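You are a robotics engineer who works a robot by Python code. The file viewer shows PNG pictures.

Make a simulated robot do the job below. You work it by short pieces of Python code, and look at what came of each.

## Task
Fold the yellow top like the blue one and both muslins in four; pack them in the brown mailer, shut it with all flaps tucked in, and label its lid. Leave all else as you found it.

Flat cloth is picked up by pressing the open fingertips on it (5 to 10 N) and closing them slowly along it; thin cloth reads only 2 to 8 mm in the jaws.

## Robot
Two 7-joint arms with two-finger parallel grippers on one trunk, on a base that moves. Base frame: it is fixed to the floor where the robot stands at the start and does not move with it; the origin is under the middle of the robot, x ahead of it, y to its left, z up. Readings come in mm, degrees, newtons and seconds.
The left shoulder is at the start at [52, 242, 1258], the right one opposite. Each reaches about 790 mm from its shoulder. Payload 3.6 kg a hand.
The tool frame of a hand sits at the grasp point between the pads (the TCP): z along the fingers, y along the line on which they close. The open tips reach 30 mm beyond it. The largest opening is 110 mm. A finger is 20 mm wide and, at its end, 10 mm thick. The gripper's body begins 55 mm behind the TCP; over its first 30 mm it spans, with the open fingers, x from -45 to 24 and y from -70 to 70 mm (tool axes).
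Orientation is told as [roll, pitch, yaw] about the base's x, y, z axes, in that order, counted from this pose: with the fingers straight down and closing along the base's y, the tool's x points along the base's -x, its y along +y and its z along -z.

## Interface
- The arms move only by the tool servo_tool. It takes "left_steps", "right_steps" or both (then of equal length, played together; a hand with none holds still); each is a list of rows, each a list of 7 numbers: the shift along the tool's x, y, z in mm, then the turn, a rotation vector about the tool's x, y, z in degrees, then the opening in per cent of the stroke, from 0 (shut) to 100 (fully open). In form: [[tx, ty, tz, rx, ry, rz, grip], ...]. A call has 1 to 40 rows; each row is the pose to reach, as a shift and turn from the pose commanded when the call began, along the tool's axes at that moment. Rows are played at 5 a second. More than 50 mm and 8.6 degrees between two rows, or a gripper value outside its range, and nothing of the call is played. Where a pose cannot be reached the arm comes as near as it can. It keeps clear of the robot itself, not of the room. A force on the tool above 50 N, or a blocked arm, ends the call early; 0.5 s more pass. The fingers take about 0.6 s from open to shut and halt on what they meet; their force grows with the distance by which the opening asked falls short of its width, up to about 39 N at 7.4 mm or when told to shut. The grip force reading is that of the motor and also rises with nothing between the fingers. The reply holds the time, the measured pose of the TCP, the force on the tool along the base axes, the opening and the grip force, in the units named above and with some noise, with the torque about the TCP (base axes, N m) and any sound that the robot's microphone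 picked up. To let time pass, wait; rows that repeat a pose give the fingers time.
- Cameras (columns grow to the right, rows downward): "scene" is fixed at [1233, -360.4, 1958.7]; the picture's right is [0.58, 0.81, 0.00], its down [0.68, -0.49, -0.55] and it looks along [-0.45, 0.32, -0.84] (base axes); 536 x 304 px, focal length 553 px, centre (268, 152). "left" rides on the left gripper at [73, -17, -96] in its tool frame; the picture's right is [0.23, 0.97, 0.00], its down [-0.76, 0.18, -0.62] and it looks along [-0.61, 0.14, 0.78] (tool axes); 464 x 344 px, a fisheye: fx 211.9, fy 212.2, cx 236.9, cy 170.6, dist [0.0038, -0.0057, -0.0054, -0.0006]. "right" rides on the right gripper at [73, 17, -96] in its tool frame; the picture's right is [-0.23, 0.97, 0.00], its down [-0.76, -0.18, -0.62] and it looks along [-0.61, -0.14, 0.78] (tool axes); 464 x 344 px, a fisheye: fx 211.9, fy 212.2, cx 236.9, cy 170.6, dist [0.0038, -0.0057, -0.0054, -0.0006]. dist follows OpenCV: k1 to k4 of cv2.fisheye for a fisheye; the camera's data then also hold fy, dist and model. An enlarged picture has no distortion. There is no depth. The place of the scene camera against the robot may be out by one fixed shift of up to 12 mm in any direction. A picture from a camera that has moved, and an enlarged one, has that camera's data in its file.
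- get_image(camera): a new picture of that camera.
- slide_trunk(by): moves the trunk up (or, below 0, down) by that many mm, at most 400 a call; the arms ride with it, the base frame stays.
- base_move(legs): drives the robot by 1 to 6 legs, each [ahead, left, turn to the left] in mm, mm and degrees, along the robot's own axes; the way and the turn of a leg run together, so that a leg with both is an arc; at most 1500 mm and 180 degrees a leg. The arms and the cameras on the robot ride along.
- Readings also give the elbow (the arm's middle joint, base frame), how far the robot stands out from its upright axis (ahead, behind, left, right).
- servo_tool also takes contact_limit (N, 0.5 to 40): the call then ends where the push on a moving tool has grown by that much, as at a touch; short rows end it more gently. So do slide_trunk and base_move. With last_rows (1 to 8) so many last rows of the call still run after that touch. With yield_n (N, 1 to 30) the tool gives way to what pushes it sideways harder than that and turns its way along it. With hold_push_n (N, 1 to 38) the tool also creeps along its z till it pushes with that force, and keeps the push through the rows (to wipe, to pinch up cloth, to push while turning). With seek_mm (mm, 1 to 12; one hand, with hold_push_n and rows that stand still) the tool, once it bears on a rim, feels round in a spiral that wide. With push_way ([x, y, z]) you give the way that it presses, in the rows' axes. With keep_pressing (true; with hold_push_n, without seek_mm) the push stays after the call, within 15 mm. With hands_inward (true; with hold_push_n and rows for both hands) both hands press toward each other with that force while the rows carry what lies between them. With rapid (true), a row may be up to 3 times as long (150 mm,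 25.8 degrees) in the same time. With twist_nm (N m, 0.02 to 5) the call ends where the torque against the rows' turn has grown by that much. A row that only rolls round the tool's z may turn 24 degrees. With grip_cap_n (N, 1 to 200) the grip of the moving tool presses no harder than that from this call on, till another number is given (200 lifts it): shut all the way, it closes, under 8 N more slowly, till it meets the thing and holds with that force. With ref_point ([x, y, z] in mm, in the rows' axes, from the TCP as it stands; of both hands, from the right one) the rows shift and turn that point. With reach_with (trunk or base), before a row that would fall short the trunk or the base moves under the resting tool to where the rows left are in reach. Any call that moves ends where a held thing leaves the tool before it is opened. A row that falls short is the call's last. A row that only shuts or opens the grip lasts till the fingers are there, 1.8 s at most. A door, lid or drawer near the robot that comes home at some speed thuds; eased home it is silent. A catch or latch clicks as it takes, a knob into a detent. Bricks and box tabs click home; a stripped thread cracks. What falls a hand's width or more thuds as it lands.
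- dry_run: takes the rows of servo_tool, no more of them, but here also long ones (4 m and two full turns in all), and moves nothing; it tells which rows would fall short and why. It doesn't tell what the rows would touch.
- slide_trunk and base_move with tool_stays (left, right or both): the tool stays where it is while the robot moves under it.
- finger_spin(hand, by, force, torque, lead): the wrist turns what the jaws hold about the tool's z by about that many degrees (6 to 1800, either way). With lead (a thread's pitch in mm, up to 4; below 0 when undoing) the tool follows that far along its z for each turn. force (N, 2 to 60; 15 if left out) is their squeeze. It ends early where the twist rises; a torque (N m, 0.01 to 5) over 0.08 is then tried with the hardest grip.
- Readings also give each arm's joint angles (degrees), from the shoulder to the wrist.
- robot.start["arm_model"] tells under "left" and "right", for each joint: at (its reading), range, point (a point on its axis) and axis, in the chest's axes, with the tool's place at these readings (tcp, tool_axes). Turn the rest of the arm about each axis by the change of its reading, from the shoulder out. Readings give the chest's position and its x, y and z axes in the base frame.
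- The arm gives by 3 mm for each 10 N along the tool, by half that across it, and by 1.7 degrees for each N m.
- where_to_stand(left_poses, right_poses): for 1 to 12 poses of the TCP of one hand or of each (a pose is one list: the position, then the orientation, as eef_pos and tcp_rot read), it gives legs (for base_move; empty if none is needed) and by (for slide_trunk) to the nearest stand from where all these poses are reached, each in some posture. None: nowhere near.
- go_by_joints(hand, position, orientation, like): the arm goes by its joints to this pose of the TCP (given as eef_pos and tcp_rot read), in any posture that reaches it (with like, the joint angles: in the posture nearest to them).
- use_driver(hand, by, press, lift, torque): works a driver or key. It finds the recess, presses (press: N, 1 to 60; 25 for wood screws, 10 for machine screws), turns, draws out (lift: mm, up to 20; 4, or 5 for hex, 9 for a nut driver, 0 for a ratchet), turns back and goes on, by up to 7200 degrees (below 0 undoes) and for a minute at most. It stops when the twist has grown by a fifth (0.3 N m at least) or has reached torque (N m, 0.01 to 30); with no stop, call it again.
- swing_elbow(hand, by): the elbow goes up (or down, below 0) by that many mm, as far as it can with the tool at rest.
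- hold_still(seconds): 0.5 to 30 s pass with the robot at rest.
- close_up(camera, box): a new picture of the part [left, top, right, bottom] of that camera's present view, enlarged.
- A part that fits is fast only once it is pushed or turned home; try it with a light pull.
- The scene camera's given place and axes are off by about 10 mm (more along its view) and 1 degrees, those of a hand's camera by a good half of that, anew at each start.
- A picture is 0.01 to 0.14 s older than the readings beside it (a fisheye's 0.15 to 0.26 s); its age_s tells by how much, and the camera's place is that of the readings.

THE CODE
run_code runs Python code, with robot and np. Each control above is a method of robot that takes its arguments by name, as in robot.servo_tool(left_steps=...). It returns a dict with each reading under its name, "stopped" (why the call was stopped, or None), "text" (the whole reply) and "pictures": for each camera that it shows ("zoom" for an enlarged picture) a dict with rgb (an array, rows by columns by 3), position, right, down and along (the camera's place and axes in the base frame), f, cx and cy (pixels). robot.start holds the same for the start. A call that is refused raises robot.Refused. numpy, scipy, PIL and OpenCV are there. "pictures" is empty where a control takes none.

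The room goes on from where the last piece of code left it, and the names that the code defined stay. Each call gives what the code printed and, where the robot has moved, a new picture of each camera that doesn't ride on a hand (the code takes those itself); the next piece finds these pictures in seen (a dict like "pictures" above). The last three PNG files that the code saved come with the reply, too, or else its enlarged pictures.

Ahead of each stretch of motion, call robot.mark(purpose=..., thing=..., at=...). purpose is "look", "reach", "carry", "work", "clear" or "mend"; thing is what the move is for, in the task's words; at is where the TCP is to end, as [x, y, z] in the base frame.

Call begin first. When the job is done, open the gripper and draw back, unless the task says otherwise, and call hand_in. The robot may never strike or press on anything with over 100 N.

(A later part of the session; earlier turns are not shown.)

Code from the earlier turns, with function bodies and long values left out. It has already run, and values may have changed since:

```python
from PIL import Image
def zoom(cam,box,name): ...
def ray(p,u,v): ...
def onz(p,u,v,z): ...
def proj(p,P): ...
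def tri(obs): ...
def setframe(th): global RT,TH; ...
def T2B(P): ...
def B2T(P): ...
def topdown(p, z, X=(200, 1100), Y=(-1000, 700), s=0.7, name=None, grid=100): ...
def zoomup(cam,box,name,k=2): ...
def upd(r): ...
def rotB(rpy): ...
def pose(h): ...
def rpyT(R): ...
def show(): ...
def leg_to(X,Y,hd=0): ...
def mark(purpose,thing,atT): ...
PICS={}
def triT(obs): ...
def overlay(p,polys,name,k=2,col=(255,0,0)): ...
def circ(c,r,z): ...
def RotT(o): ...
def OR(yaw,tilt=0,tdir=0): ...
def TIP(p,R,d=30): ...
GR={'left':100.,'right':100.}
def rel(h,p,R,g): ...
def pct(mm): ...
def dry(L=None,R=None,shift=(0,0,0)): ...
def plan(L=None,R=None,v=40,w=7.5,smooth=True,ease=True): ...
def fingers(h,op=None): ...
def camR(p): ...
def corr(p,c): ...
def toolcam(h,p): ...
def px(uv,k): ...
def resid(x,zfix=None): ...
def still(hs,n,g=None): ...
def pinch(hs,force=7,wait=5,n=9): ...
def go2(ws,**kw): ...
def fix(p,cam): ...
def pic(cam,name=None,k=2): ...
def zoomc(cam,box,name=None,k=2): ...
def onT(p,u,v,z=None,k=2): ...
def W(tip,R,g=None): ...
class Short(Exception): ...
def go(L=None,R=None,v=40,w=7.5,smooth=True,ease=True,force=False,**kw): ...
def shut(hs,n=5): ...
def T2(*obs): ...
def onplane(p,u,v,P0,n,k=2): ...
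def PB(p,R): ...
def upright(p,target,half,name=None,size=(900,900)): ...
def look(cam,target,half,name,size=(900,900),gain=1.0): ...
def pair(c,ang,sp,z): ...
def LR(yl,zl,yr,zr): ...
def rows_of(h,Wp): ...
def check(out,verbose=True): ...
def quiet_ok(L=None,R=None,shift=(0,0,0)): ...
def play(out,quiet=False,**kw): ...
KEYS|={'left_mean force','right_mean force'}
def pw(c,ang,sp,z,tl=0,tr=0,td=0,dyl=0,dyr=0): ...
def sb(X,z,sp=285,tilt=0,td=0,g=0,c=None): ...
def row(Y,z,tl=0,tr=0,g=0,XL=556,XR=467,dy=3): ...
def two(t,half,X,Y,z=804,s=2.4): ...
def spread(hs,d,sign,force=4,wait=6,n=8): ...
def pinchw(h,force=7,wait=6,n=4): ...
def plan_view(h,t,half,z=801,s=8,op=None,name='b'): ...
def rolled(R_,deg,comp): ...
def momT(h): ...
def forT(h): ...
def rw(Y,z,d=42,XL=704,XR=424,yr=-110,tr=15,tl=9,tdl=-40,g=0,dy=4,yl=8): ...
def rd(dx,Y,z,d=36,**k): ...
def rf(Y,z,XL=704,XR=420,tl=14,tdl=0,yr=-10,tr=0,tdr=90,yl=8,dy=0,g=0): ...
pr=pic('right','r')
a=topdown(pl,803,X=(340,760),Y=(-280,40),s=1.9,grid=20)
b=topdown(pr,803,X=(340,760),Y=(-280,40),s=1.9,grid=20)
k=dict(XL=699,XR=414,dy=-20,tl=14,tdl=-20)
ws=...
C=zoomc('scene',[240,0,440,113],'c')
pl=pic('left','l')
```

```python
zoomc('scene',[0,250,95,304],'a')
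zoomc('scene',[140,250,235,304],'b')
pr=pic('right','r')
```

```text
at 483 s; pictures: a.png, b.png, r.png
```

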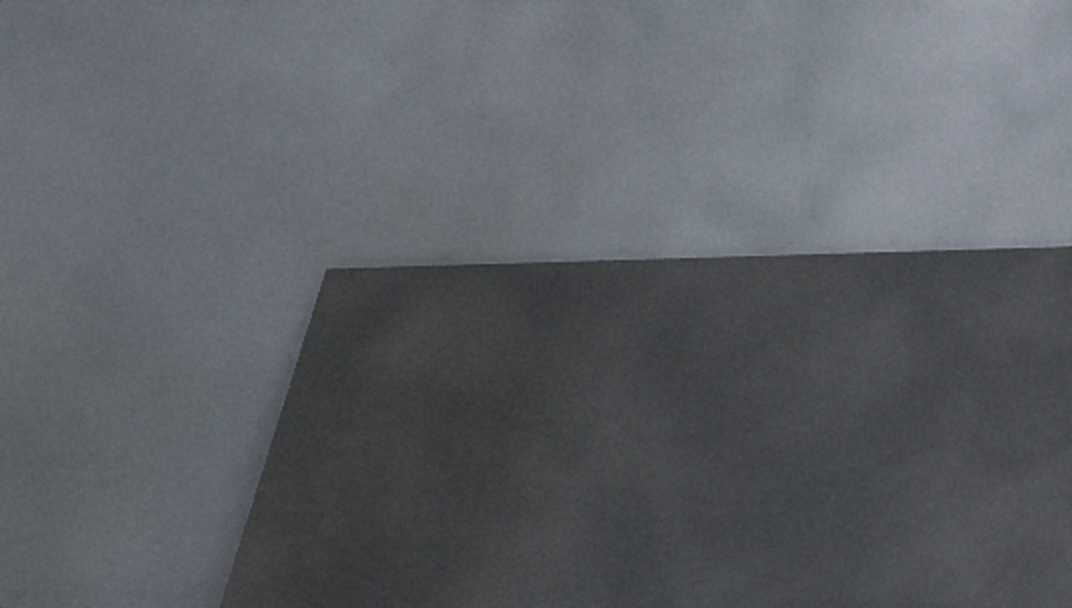

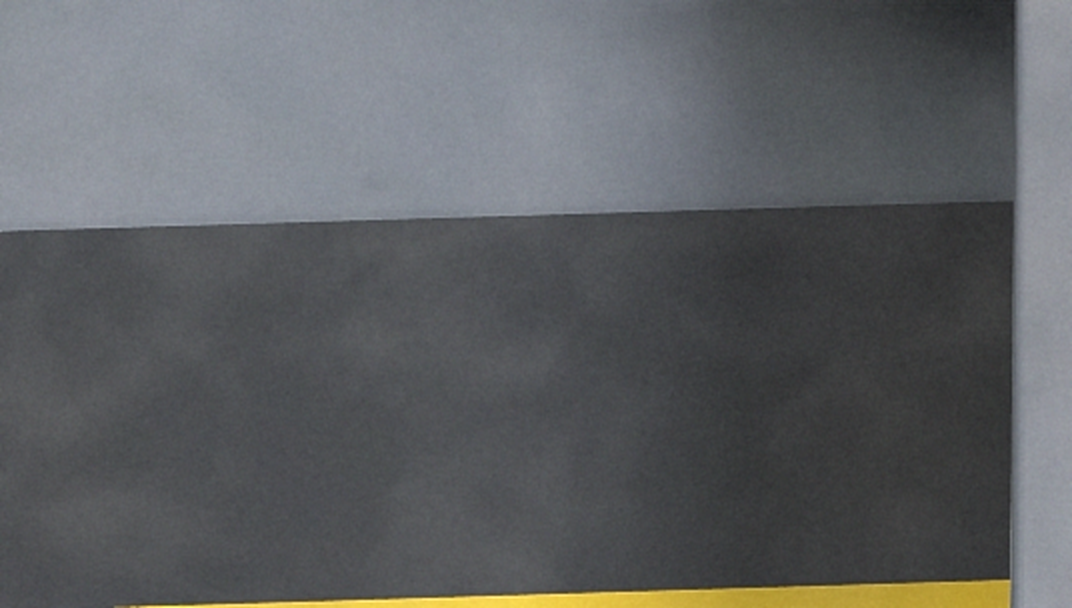

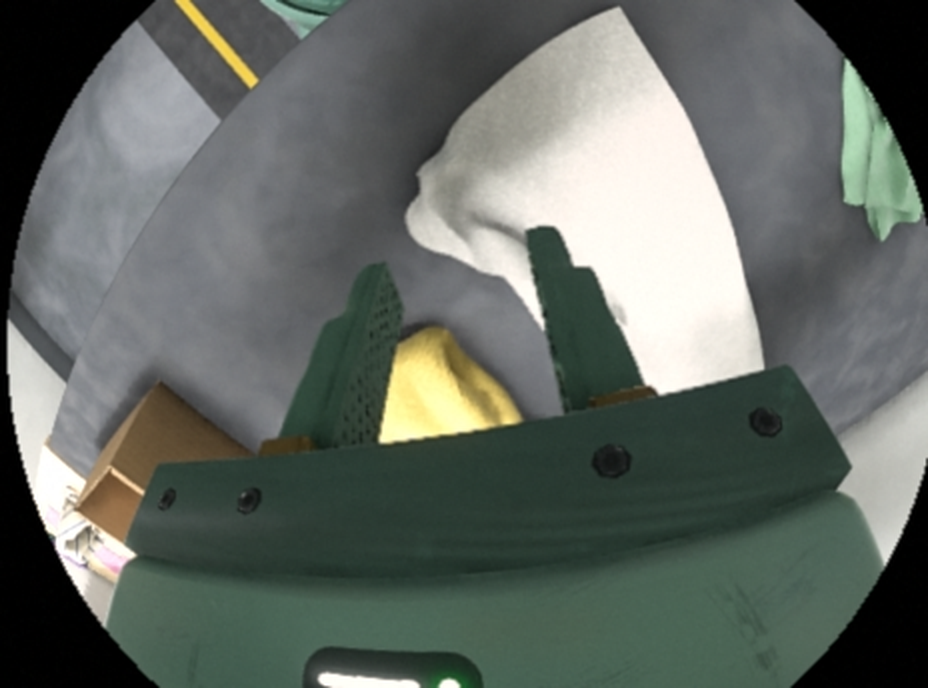

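```python
RLs=OR(275,5,-85); RRs=OR(-265,5,95)
L=[W([660,-80,930],OR(90,8,-20),pct(50)),W([620,-10,935],OR(180,5,-40),pct(50)),W([560,-60,905],OR(250,5,-80),pct(50)),W([538,-99,860],RLs,pct(50))]
Rw=[W([440,-240,930],OR(-85,0,0),pct(50)),W([480,-260,935],OR(-170,2,90),pct(50)),W([535,-225,910],OR(-240,5,95),pct(50)),W([549,-191,865],RRs,pct(50))]
mark('reach','white muslin: middle of the strip',[543,-145,892])
go(L=L,R=Rw,v=30,w=8)
def two2(t,half,X,Y,z=804,s=2.4,g=1.0):
    look('left',(t[0],t[1]+20,t[2]),half,'a',gain=g); look('right',(t[0],t[1]-20,t[2]),half,'b',gain=g)
    a=topdown(pic('left'),z,X=X,Y=Y,s=s,grid=20); b=topdown(pic('right'),z,X=X,Y=Y,s=s,grid=20)
    Image.fromarray(np.hstack([a,b])).save('c.png')
two2((543,-145,804),110,(360,730),(-270,-30),s=2.3,g=0.9)
```

```text
left [538.2 -95.3 890.5] [  0.1  -5.3 -85.3] F [ 0.2 -0.6 -0.3] open 50.7 gf 0.1
right [ 549.5 -193.4  895.6] [-0.2 -5.1 95. ] F [-0.5 -0.1  0.6] open 50.1 gf 0.0
base [ 140. -157.] 0.0 chest [ 171. -160. 1262.] stop None t 491.5
at 492 s; pictures: scene, a.png, b.png, c.png
```

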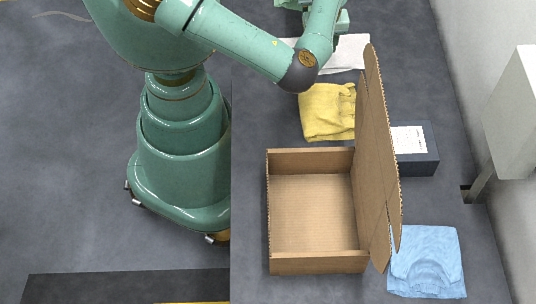

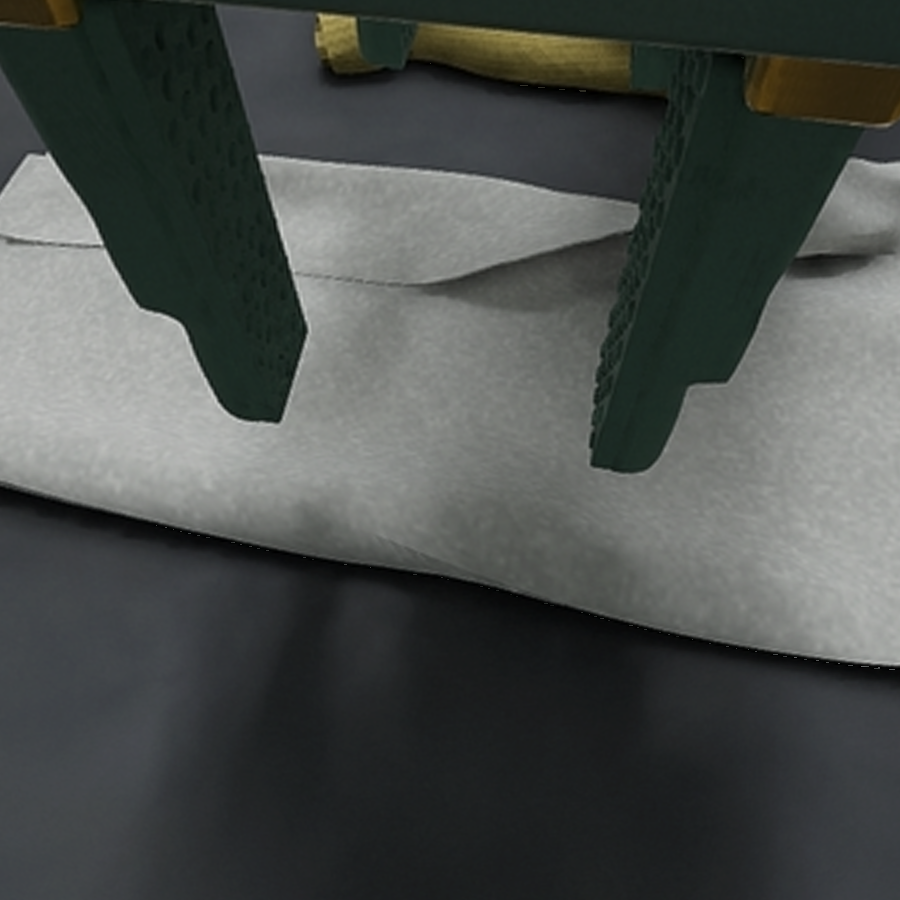

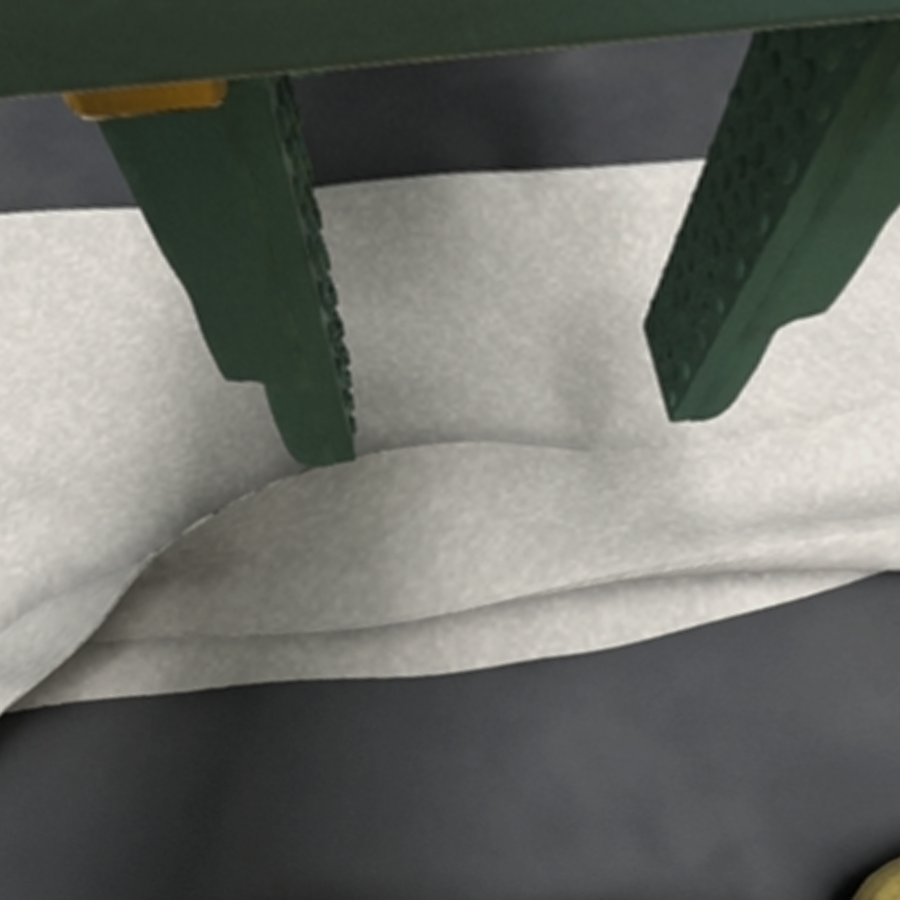

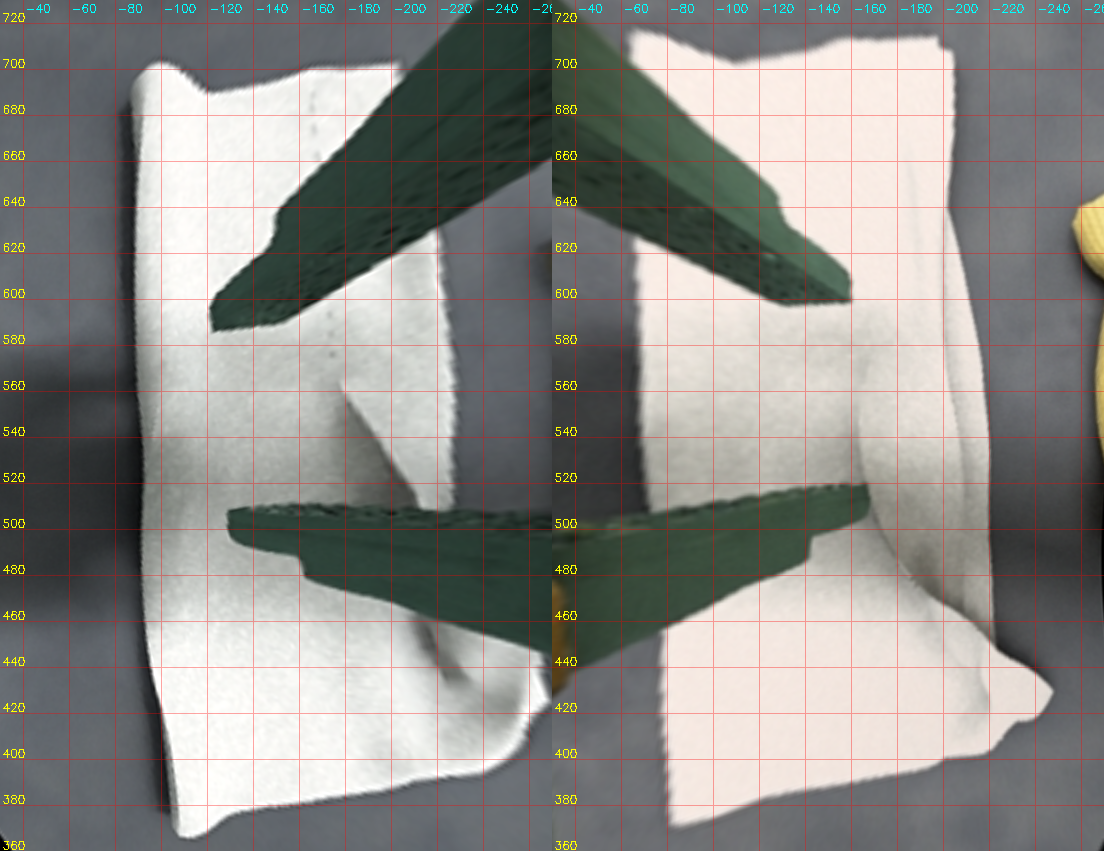

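```python
Rl=OR(183,7,0); Rr=OR(-177,0,0)
L=[W([610,-90,875],OR(245,5,-40),pct(40)),W([686,-148,850],OR(190,7,0),pct(36)),W([686,-151,816],Rl,pct(36))]
Rw=[W([520,-205,880],OR(-240,3,90),pct(40)),W([528,-162,855],OR(-185,0,0),pct(36)),W([532,-156,826],Rr,pct(36))]
mark('mend','white muslin: draw the hem out',[609,-153,850])
go(L=L,R=Rw,v=[30,30,14],w=8)
look('left',(686,-160,805),70,'a',gain=0.9); look('right',(532,-170,805),80,'b',gain=0.9)
a=topdown(PICS['a'],803,X=(620,740),Y=(-230,-100),s=4.5,grid=20); b=topdown(PICS['b'],808,X=(470,590),Y=(-230,-100),s=4.5,grid=20)
Image.fromarray(np.hstack([a,b])).save('c.png')
```

```text
left [ 682.4 -152.   844.8] [   0.4    6.7 -176.9] F [-0.1 -0.6  0.3] open 36.7 gf 0.1
right [ 532.2 -156.5  855.7] [ 2.000e-01  1.000e-01 -1.772e+02] F [-0.2 -0.  -0.5] open 35.3 gf 0.0
base [ 140. -157.] 0.0 chest [ 171. -161. 1262.] stop None t 495.0
at 495 s; pictures: scene, a.png, b.png, c.png
```

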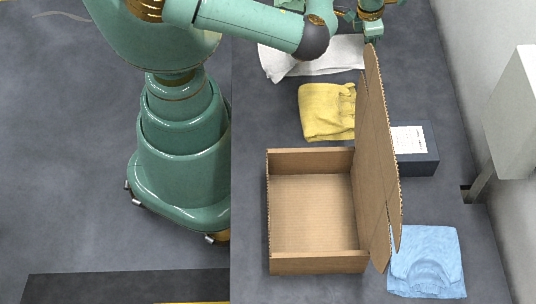

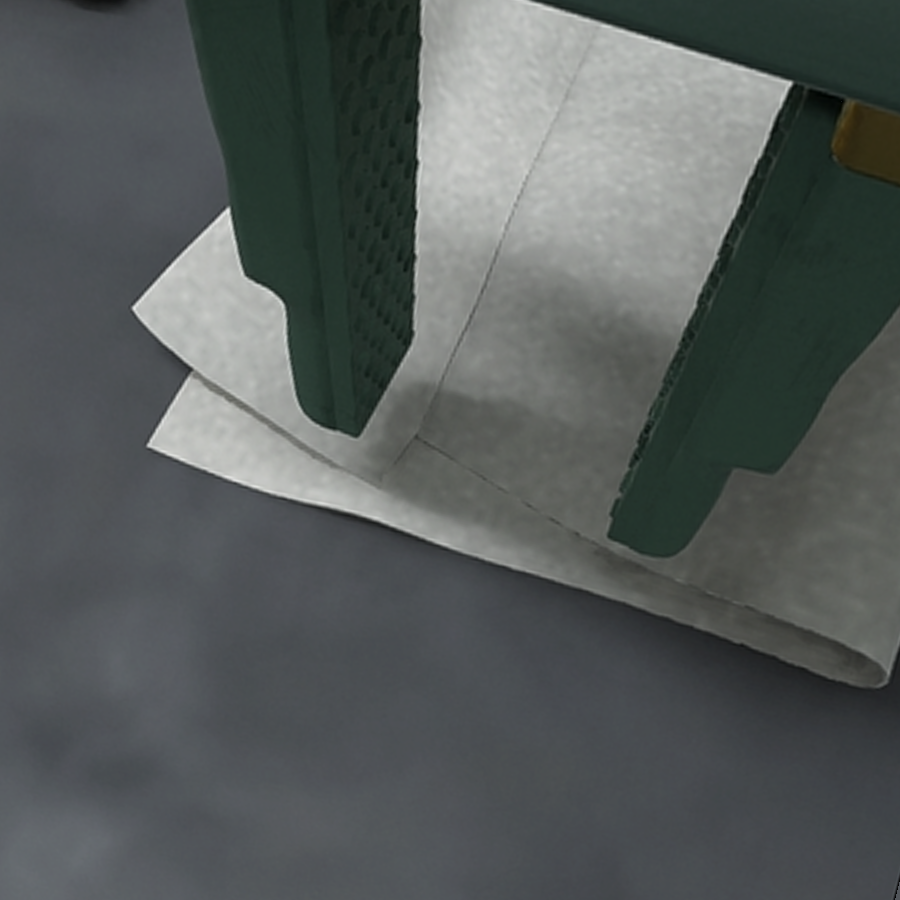

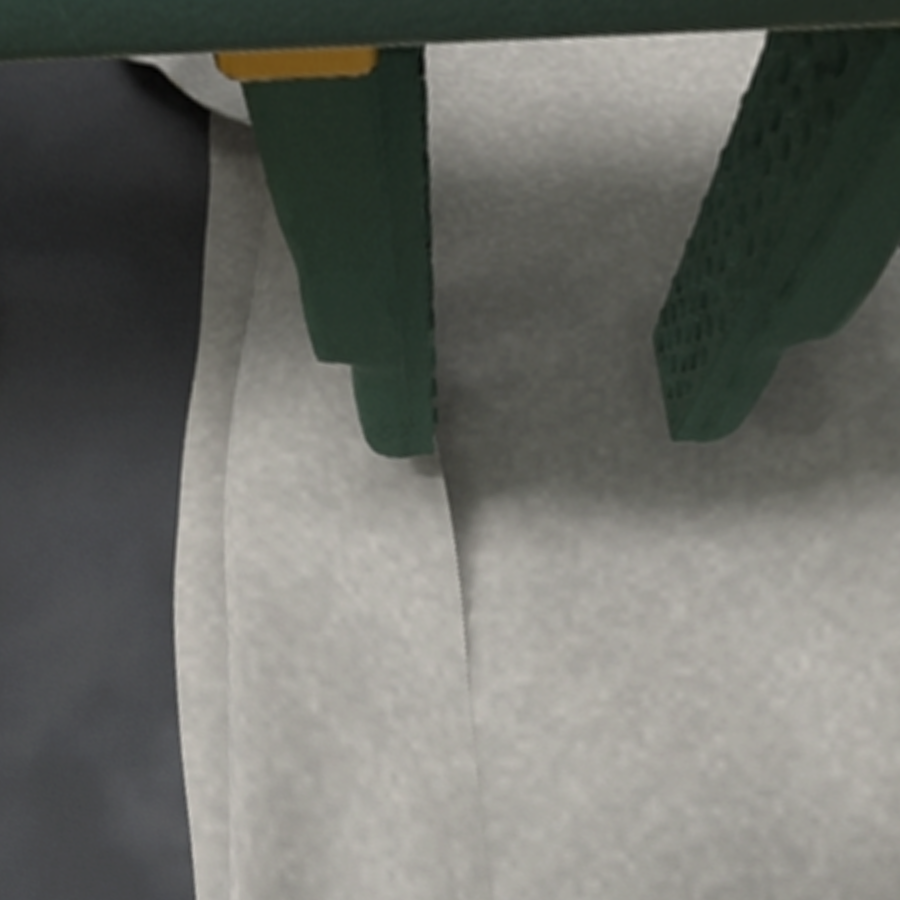

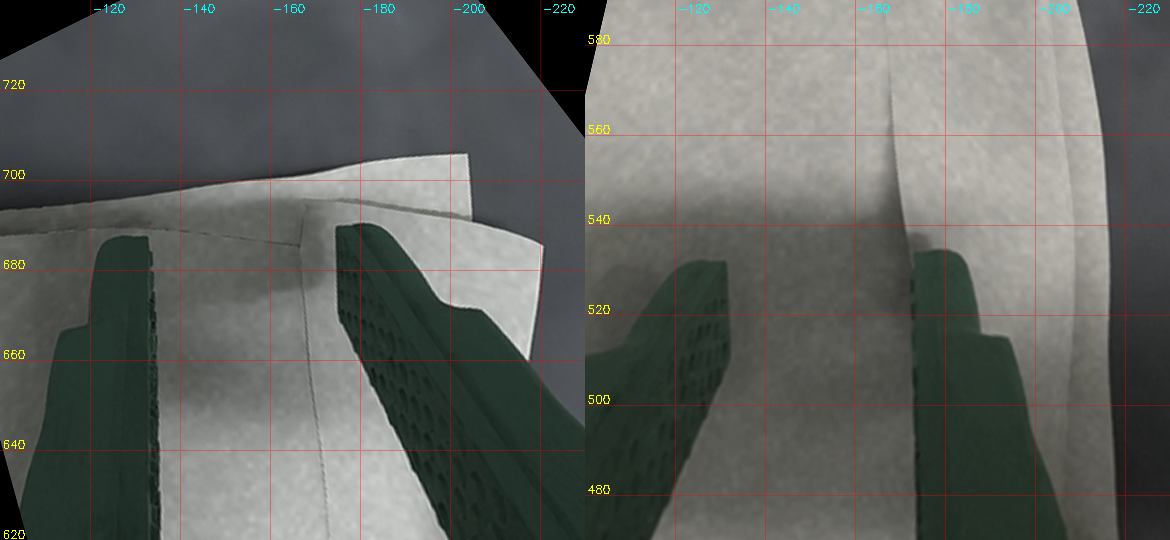

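```python
C=zoomc('scene',[310,0,400,51],'c')
```

```text
at 495 s; pictures: c.png
```

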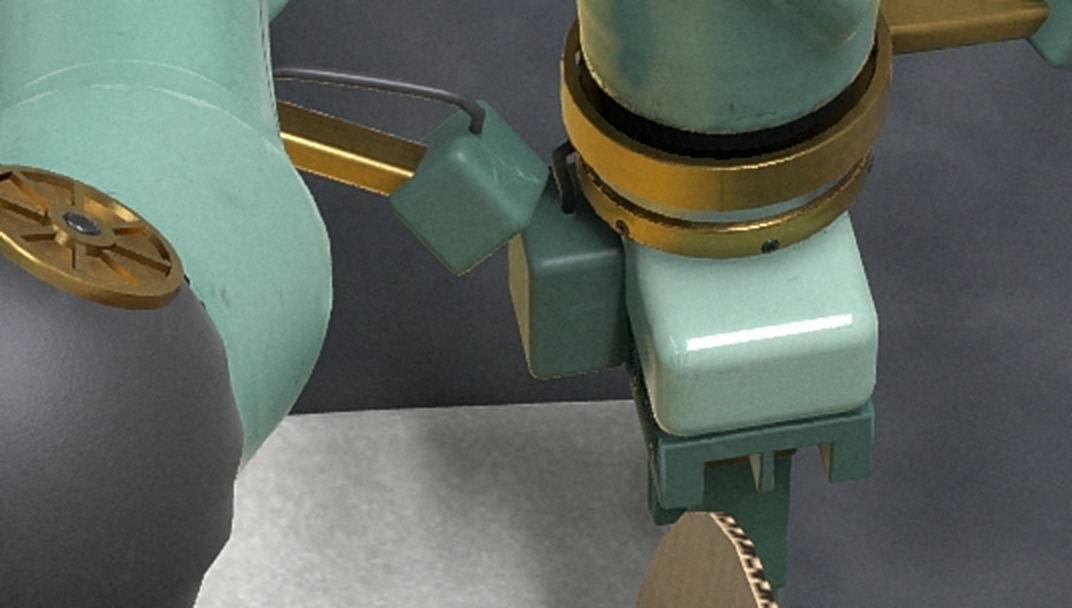

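```python
Rl=OR(183,2,0); Rr=OR(-177,7,0)
go(L=[W([678,-152,807],Rl,pct(36))],R=[W([536,-156,812],Rr,pct(36))],v=6)
def spread2(hs,d,shift,force=4,wait=6,n=10):
    "open by d, the middle moving by shift along table Y"
    st={}
    for h in hs:
        g0=GR[h]; M=RotT(pose(h)[1]); sg=np.sign(M[1,1])
        st[h+'_steps']=[[0,0,0,0,0,0,float(g0)]]*wait+[[0,float(sg*shift*k/n),0,0,0,0,float(min(100,g0+pct(d)*k/n))] for k in range(1,n+1)]
    r=upd(robot.servo_tool(**st,hold_push_n=force))
    for h in hs: GR[h]=min(100.,GR[h]+pct(d))
    extra=[l for l in r['text'].split('\n') if not l.split(':')[0] in KEYS]
    if extra: print('!!',extra)
    show(); return r
spread2(['left','right'],72,-6,force=4,wait=6,n=10)
look('left',(680,-160,805),100,'a',gain=0.9); look('right',(545,-165,805),110,'b',gain=0.9)
C=zoomc('scene',[240,0,440,113],'c')
```

```text
left [ 677.  -151.   837.7] [ 1.00e-01  2.30e+00 -1.77e+02] F [ 0.3 -0.3  0.2] open 36.7 gf 0.1
right [ 532.3 -155.4  841.7] [   0.3    6.9 -176.9] F [-0.5 -0.1 -0.4] open 35.3 gf 0.1
base [ 140. -157.] 0.0 chest [ 171. -160. 1262.] stop None t 496.2
left [ 678.1 -156.6  829.2] [   0.2    2.4 -177.2] F [0.2 0.8 4.3] open 108.1 gf 0.1
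right [ 534.3 -160.8  835.1] [   0.     6.9 -176.8] F [-0.6  1.1  3.6] open 107.8 gf 0.0
base [ 140. -157.] 0.0 chest [ 171. -160. 1262.] stop None t 499.9
at 500 s; pictures: scene, a.png, b.png, c.png
```

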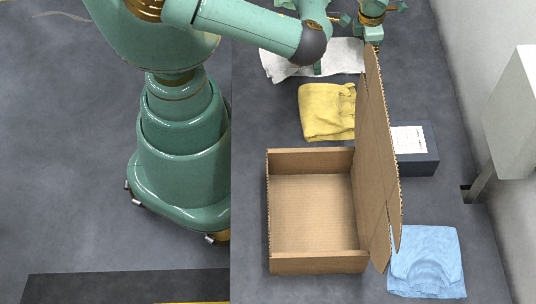

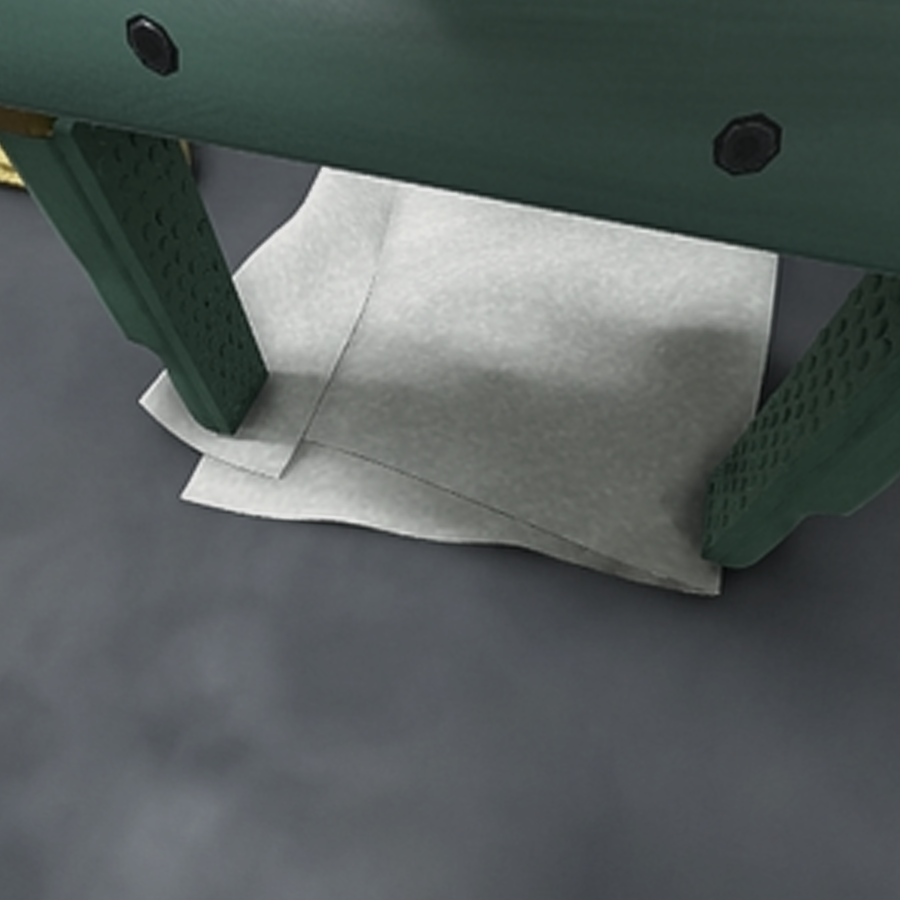

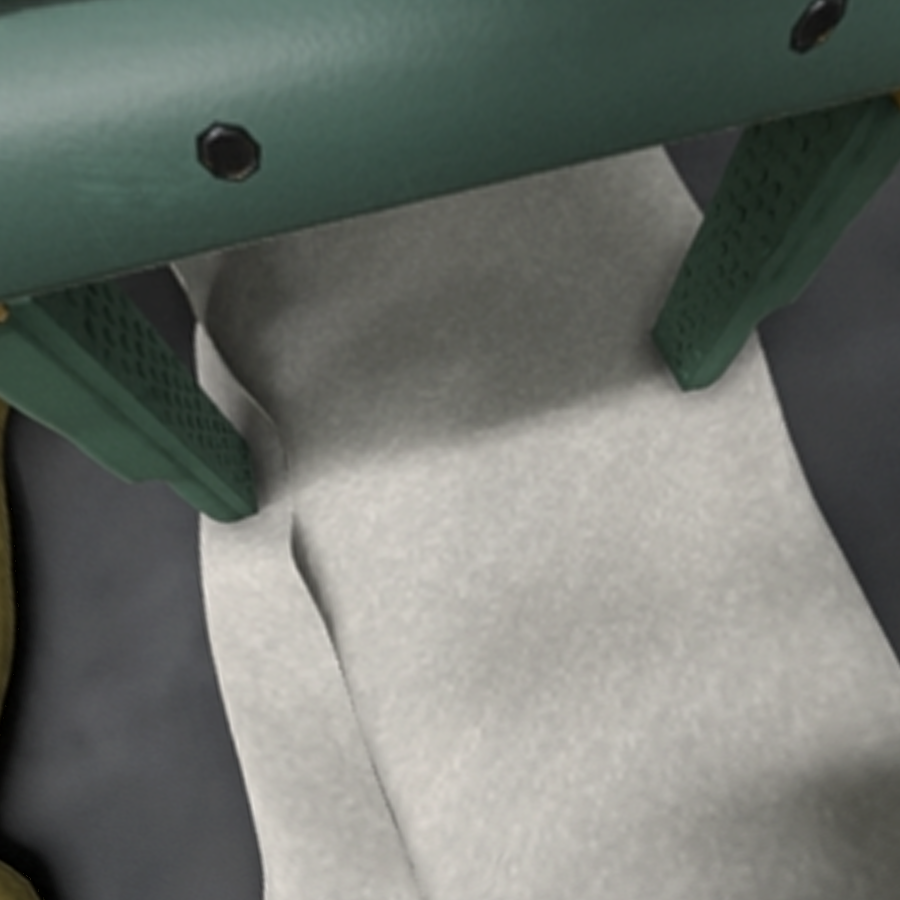

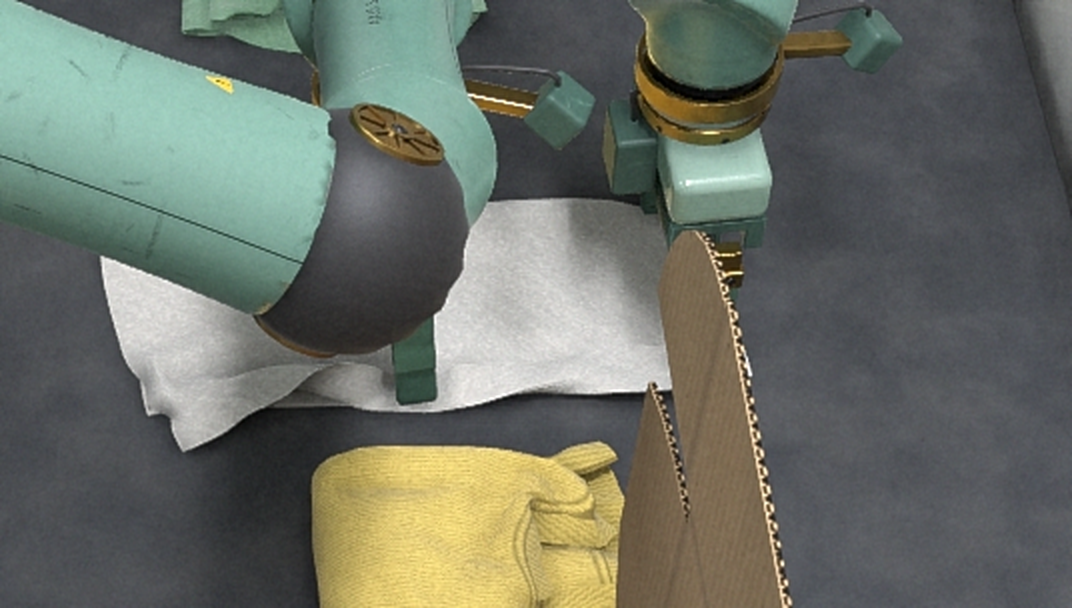

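```python
L=[W([680,-157,830],Rl),W([700,-175,880],OR(180,6,0),pct(30))]
Rw=[W([535,-161,835],Rr),W([440,-215,885],OR(-180,0,0),pct(30))]
mark('mend','white muslin: take the upper corners again',[570,-195,910])
go(L=L,R=Rw,v=[14,30])
look('left',(690,-190,805),70,'a',gain=0.9); look('right',(425,-225,805),70,'b',gain=0.9)
a=topdown(PICS['a'],803,X=(630,750),Y=(-260,-130),s=4.5,grid=20); b=topdown(PICS['b'],807,X=(365,485),Y=(-290,-160),s=4.5,grid=20)
C=zoomc('scene',[240,0,440,113])
c_=topdown(C,805,X=(360,720),Y=(-280,-60),s=1.5,grid=20)
Image.fromarray(np.hstack([a,b,c_])).save('c.png')
```

```text
left [ 696.8 -175.7  908.4] [  -0.4    5.9 -180. ] F [ 0.1 -0.4 -0.3] open 29.7 gf 0.0
right [ 439.5 -215.5  913.5] [ 1.000e-01 -1.000e-01  1.799e+02] F [-0.4 -0.   0. ] open 29.7 gf 0.0
base [ 140. -157.] 0.0 chest [ 171. -160. 1262.] stop None t 502.0
at 502 s; pictures: scene, a.png, b.png, c.png
```

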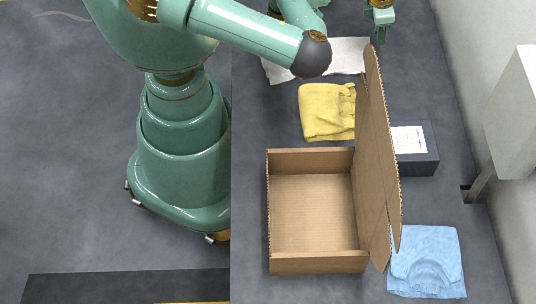

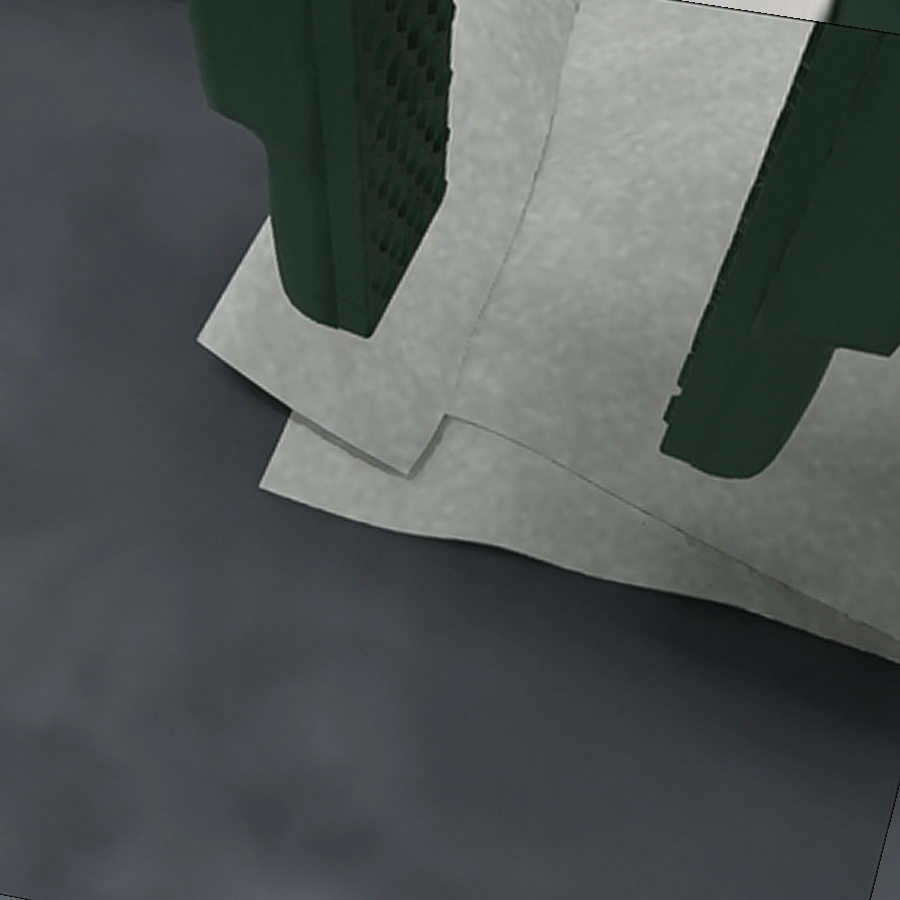

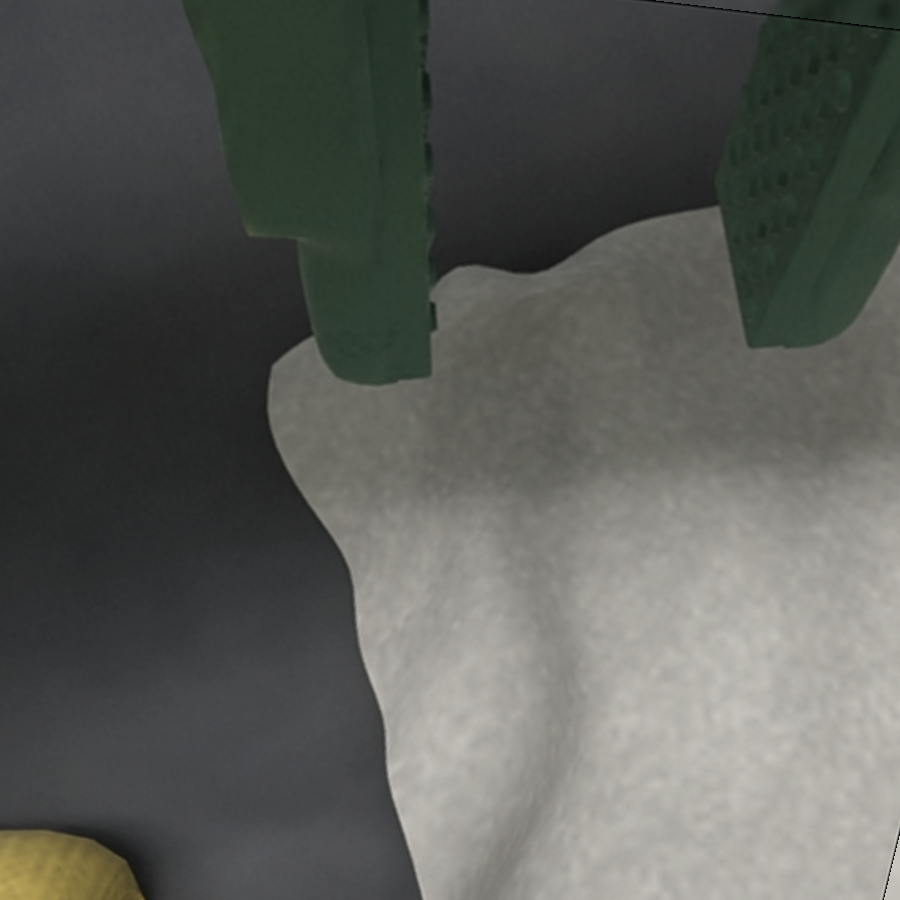

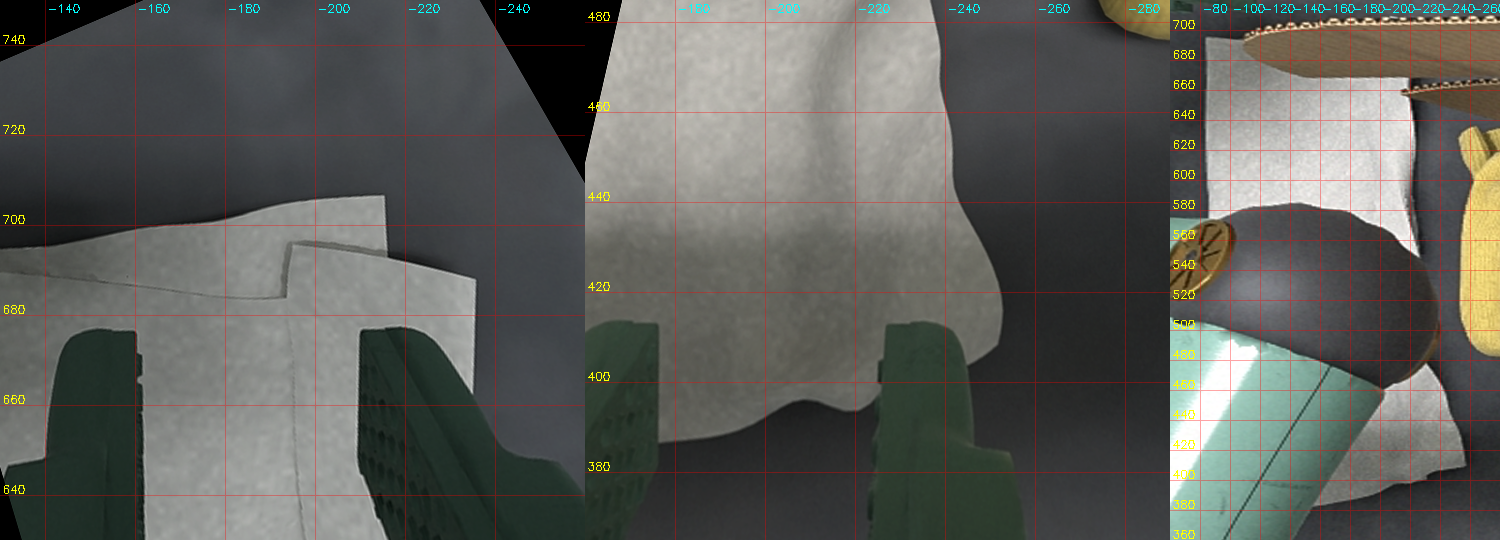

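```python
Rl=rolled(OR(180,4,0),1.5,0); Rr=OR(-180,0,0)
go(L=[W([689,-196,830],Rl,pct(25)),W([688,-196,806],Rl,pct(25))],R=[W([421,-239,836],Rr,pct(36)),W([421,-239,811],Rr,pct(36))],v=[20,10])
pinch(['left','right'],force=6,wait=6,n=4)
go(L=[W([688,-188,830],OR(180,4,0),0)],R=[W([421,-228,836],Rr,0)],v=10)
look('left',(688,-195,815),70,'a',gain=0.9); look('right',(425,-228,820),70,'b',gain=0.9)
C=zoomc('scene',[240,0,440,113],'c')
```

```text
DRY: left hand would fall short: row 7 (row 7: joint 2 at its end (1 is at the shoulder); short by 4.0 mm and 0.0 degrees; the last pose is in reach with the trunk moved by -100.0 mm; with reach_with the robot looks for a place from which the rows are in reach) (of 7 rows)
Traceback (most recent call last):
  File "code205", line 2, in <module>
    go(L=[W([689,-196,830],Rl,pct(25)),W([688,-196,806],Rl,pct(25))],R=[W([421,-239,836],Rr,pct(36)),W([421,-239,811],Rr,pct(36))],v=[20,10])
    ~~^^^^^^^^^^^^^^^^^^^^^^^^^^^^^^^^^^^^^^^^^^^^^^^^^^^^^^^^^^^^^^^^^^^^^^^^^^^^^^^^^^^^^^^^^^^^^^^^^^^^^^^^^^^^^^^^^^^^^^^^^^^^^^^^^^^^^^^
  File "code31", line 12, in go
    if not force and not check(out): raise Short()
                                     ^^^^^^^^^^^^^
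Short
at 502 s; pictures: scene
```

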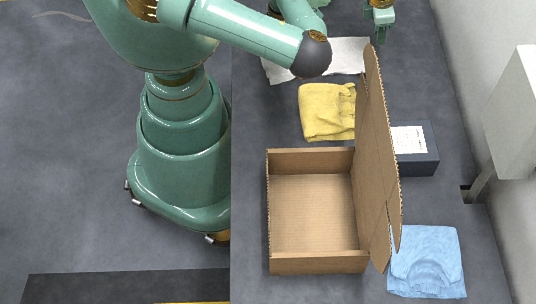

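```python
Rl=rolled(OR(180,12,0),1.5,0)
go(L=[W([691,-196,830],Rl,pct(25)),W([690,-196,808],Rl,pct(25))],R=[W([421,-239,836],Rr,pct(36)),W([421,-239,811],Rr,pct(36))],v=[20,10])
pinch(['left','right'],force=6,wait=6,n=4)
go(L=[W([688,-188,830],OR(180,12,0),0)],R=[W([421,-228,836],Rr,0)],v=10)
look('left',(688,-195,815),70,'a',gain=0.9); look('right',(425,-228,820),70,'b',gain=0.9)
C=zoomc('scene',[240,0,440,113],'c')
```

```text
left [ 683.8 -197.2  836.9] [ -1.4  11.8 179.9] F [-0.  -0.5  0.4] open 26.6 gf 0.1
right [ 421.5 -239.1  841.4] [1.000e-01 2.000e-01 1.799e+02] F [-0.4 -0.   0.7] open 35.0 gf 0.1
base [ 140. -157.] 0.0 chest [ 171. -160. 1262.] stop None t 503.7
left [ 685.7 -196.9  830.5] [ -1.4  12.  179.9] F [ 0.8 -0.3  6.2] open 8.1 gf 13.0
right [ 420.7 -238.4  833.7] [  0.    0.2 179.9] F [-0.1  0.5  6.6] open 2.2 gf 14.6
base [ 140. -157.] 0.0 chest [ 170. -160. 1263.] stop None t 511.5
left [ 681.7 -188.6  857.7] [  -0.2   12.  -179.9] F [ 0.1 -0.4 -0.3] open 1.4 gf 39.0
right [ 421.7 -228.7  864.8] [1.000e-01 1.000e-01 1.799e+02] F [-0.3  0.4  0.1] open 2.2 gf 15.2
base [ 140. -157.] 0.0 chest [ 171. -160. 1262.] stop None t 512.9
at 513 s; pictures: scene, a.png, b.png, c.png
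```

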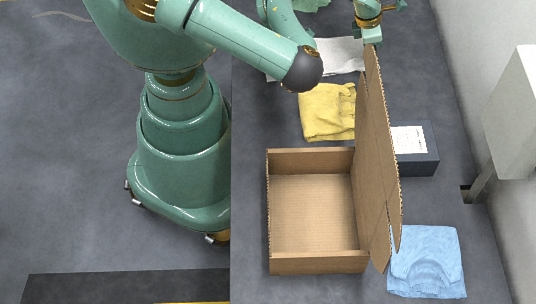

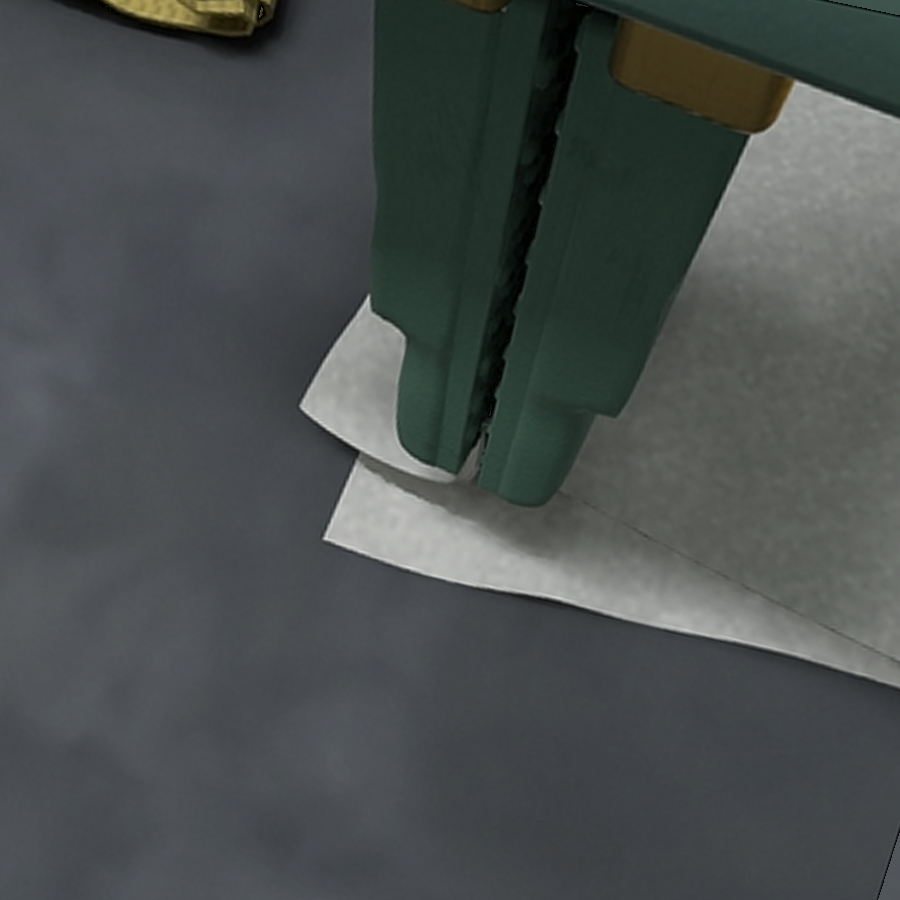

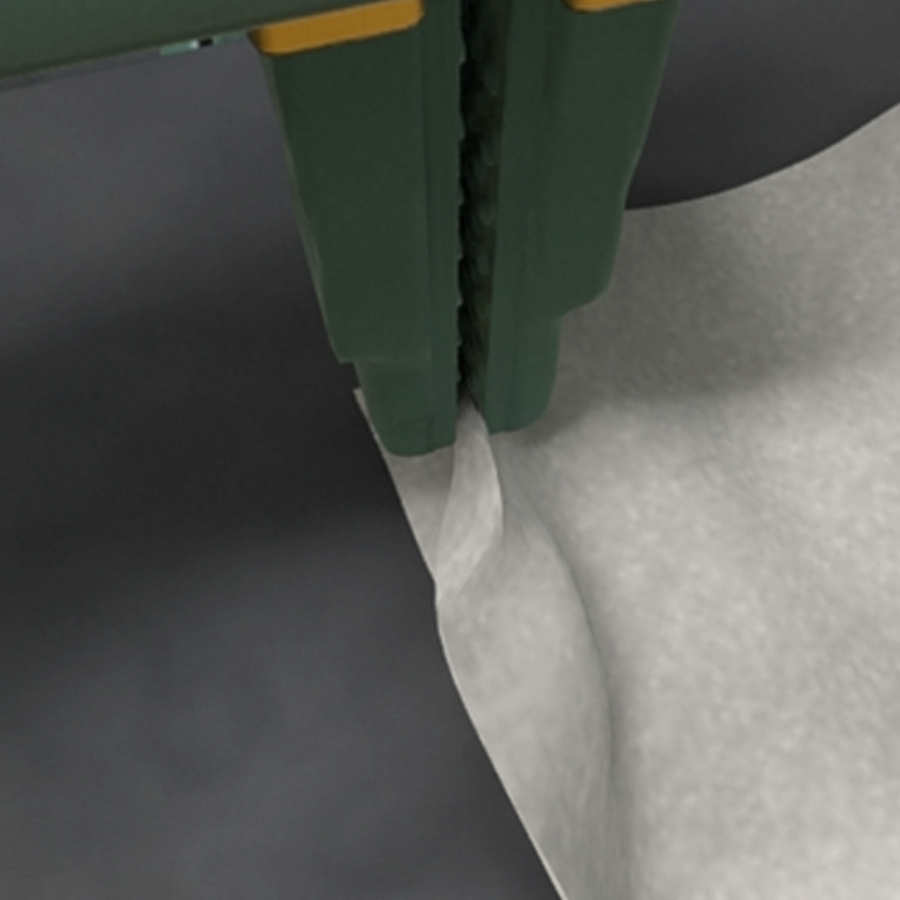

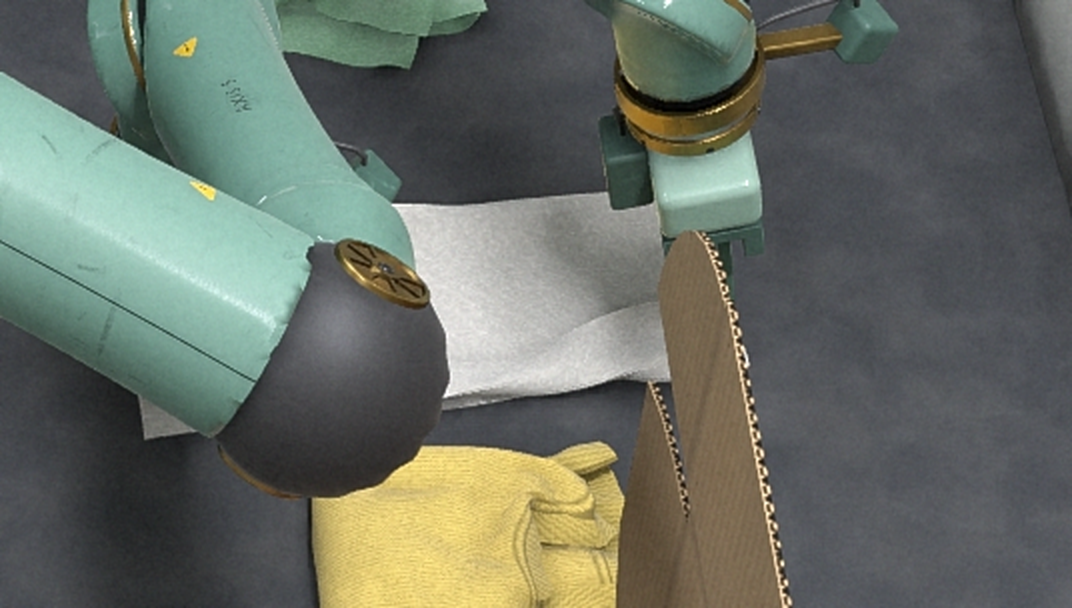

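```python
def rg(Y,z,XL=690,XR=416,dy=-32,tl=12,lean=0,g=0,yaw=6):
    return W([XL,Y,z-2.5],rolled(OR(180+yaw,tl,0),lean,0),g),W([XR,Y+dy,z+2.5],rolled(OR(-180+yaw,0,0),lean,0),g)
mark('mend','white muslin: first fold again',[550,-70,975])
go2([rg(-160,880,dy=-36),rg(-105,925,XL=688,XR=414),rg(-58,943,XL=686,XR=412)],v=20)
go2([rg(-58,943,XL=698,XR=400)],v=3,ease=False,contact_limit=1.2)
C=zoomc('scene',[240,0,440,113],'c')
pl=pic('left','l'); pr=pic('right','r')
```

```text
left [679.7 -56.9 969.1] [   1.4   12.  -173.9] F [ 0.1 -0.4 -0.1] open 1.4 gf 38.9
right [412.2 -89.4 975.2] [  -0.2   -0.2 -173.9] F [ 0.  -0.4 -0.1] open 2.2 gf 14.4
base [ 140. -157.] 0.0 chest [ 171. -160. 1262.] stop None t 515.7
!! ["stopped in row 5 (left hand): the force on the tool changed by as much as was asked; the commanded pose now lies on the row's line, as far along as the tool got"]
left [689.4 -57.9 968.8] [   1.5   11.9 -173.9] F [-0.9 -0.5 -0.1] open 1.4 gf 39.0
right [402.6 -90.7 974.8] [-2.000e-01 -1.000e-01 -1.739e+02] F [1.  0.1 0.3] open 2.2 gf 13.9
base [ 140. -157.] 0.0 chest [ 171. -160. 1262.] stop stopped in row 5 (left hand): the force on the tool changed by as much as was asked; the commanded pose now lies on the row's line, as far along as the tool got t 517.5
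at 518 s; pictures: scene, c.png, l.png, r.png
```

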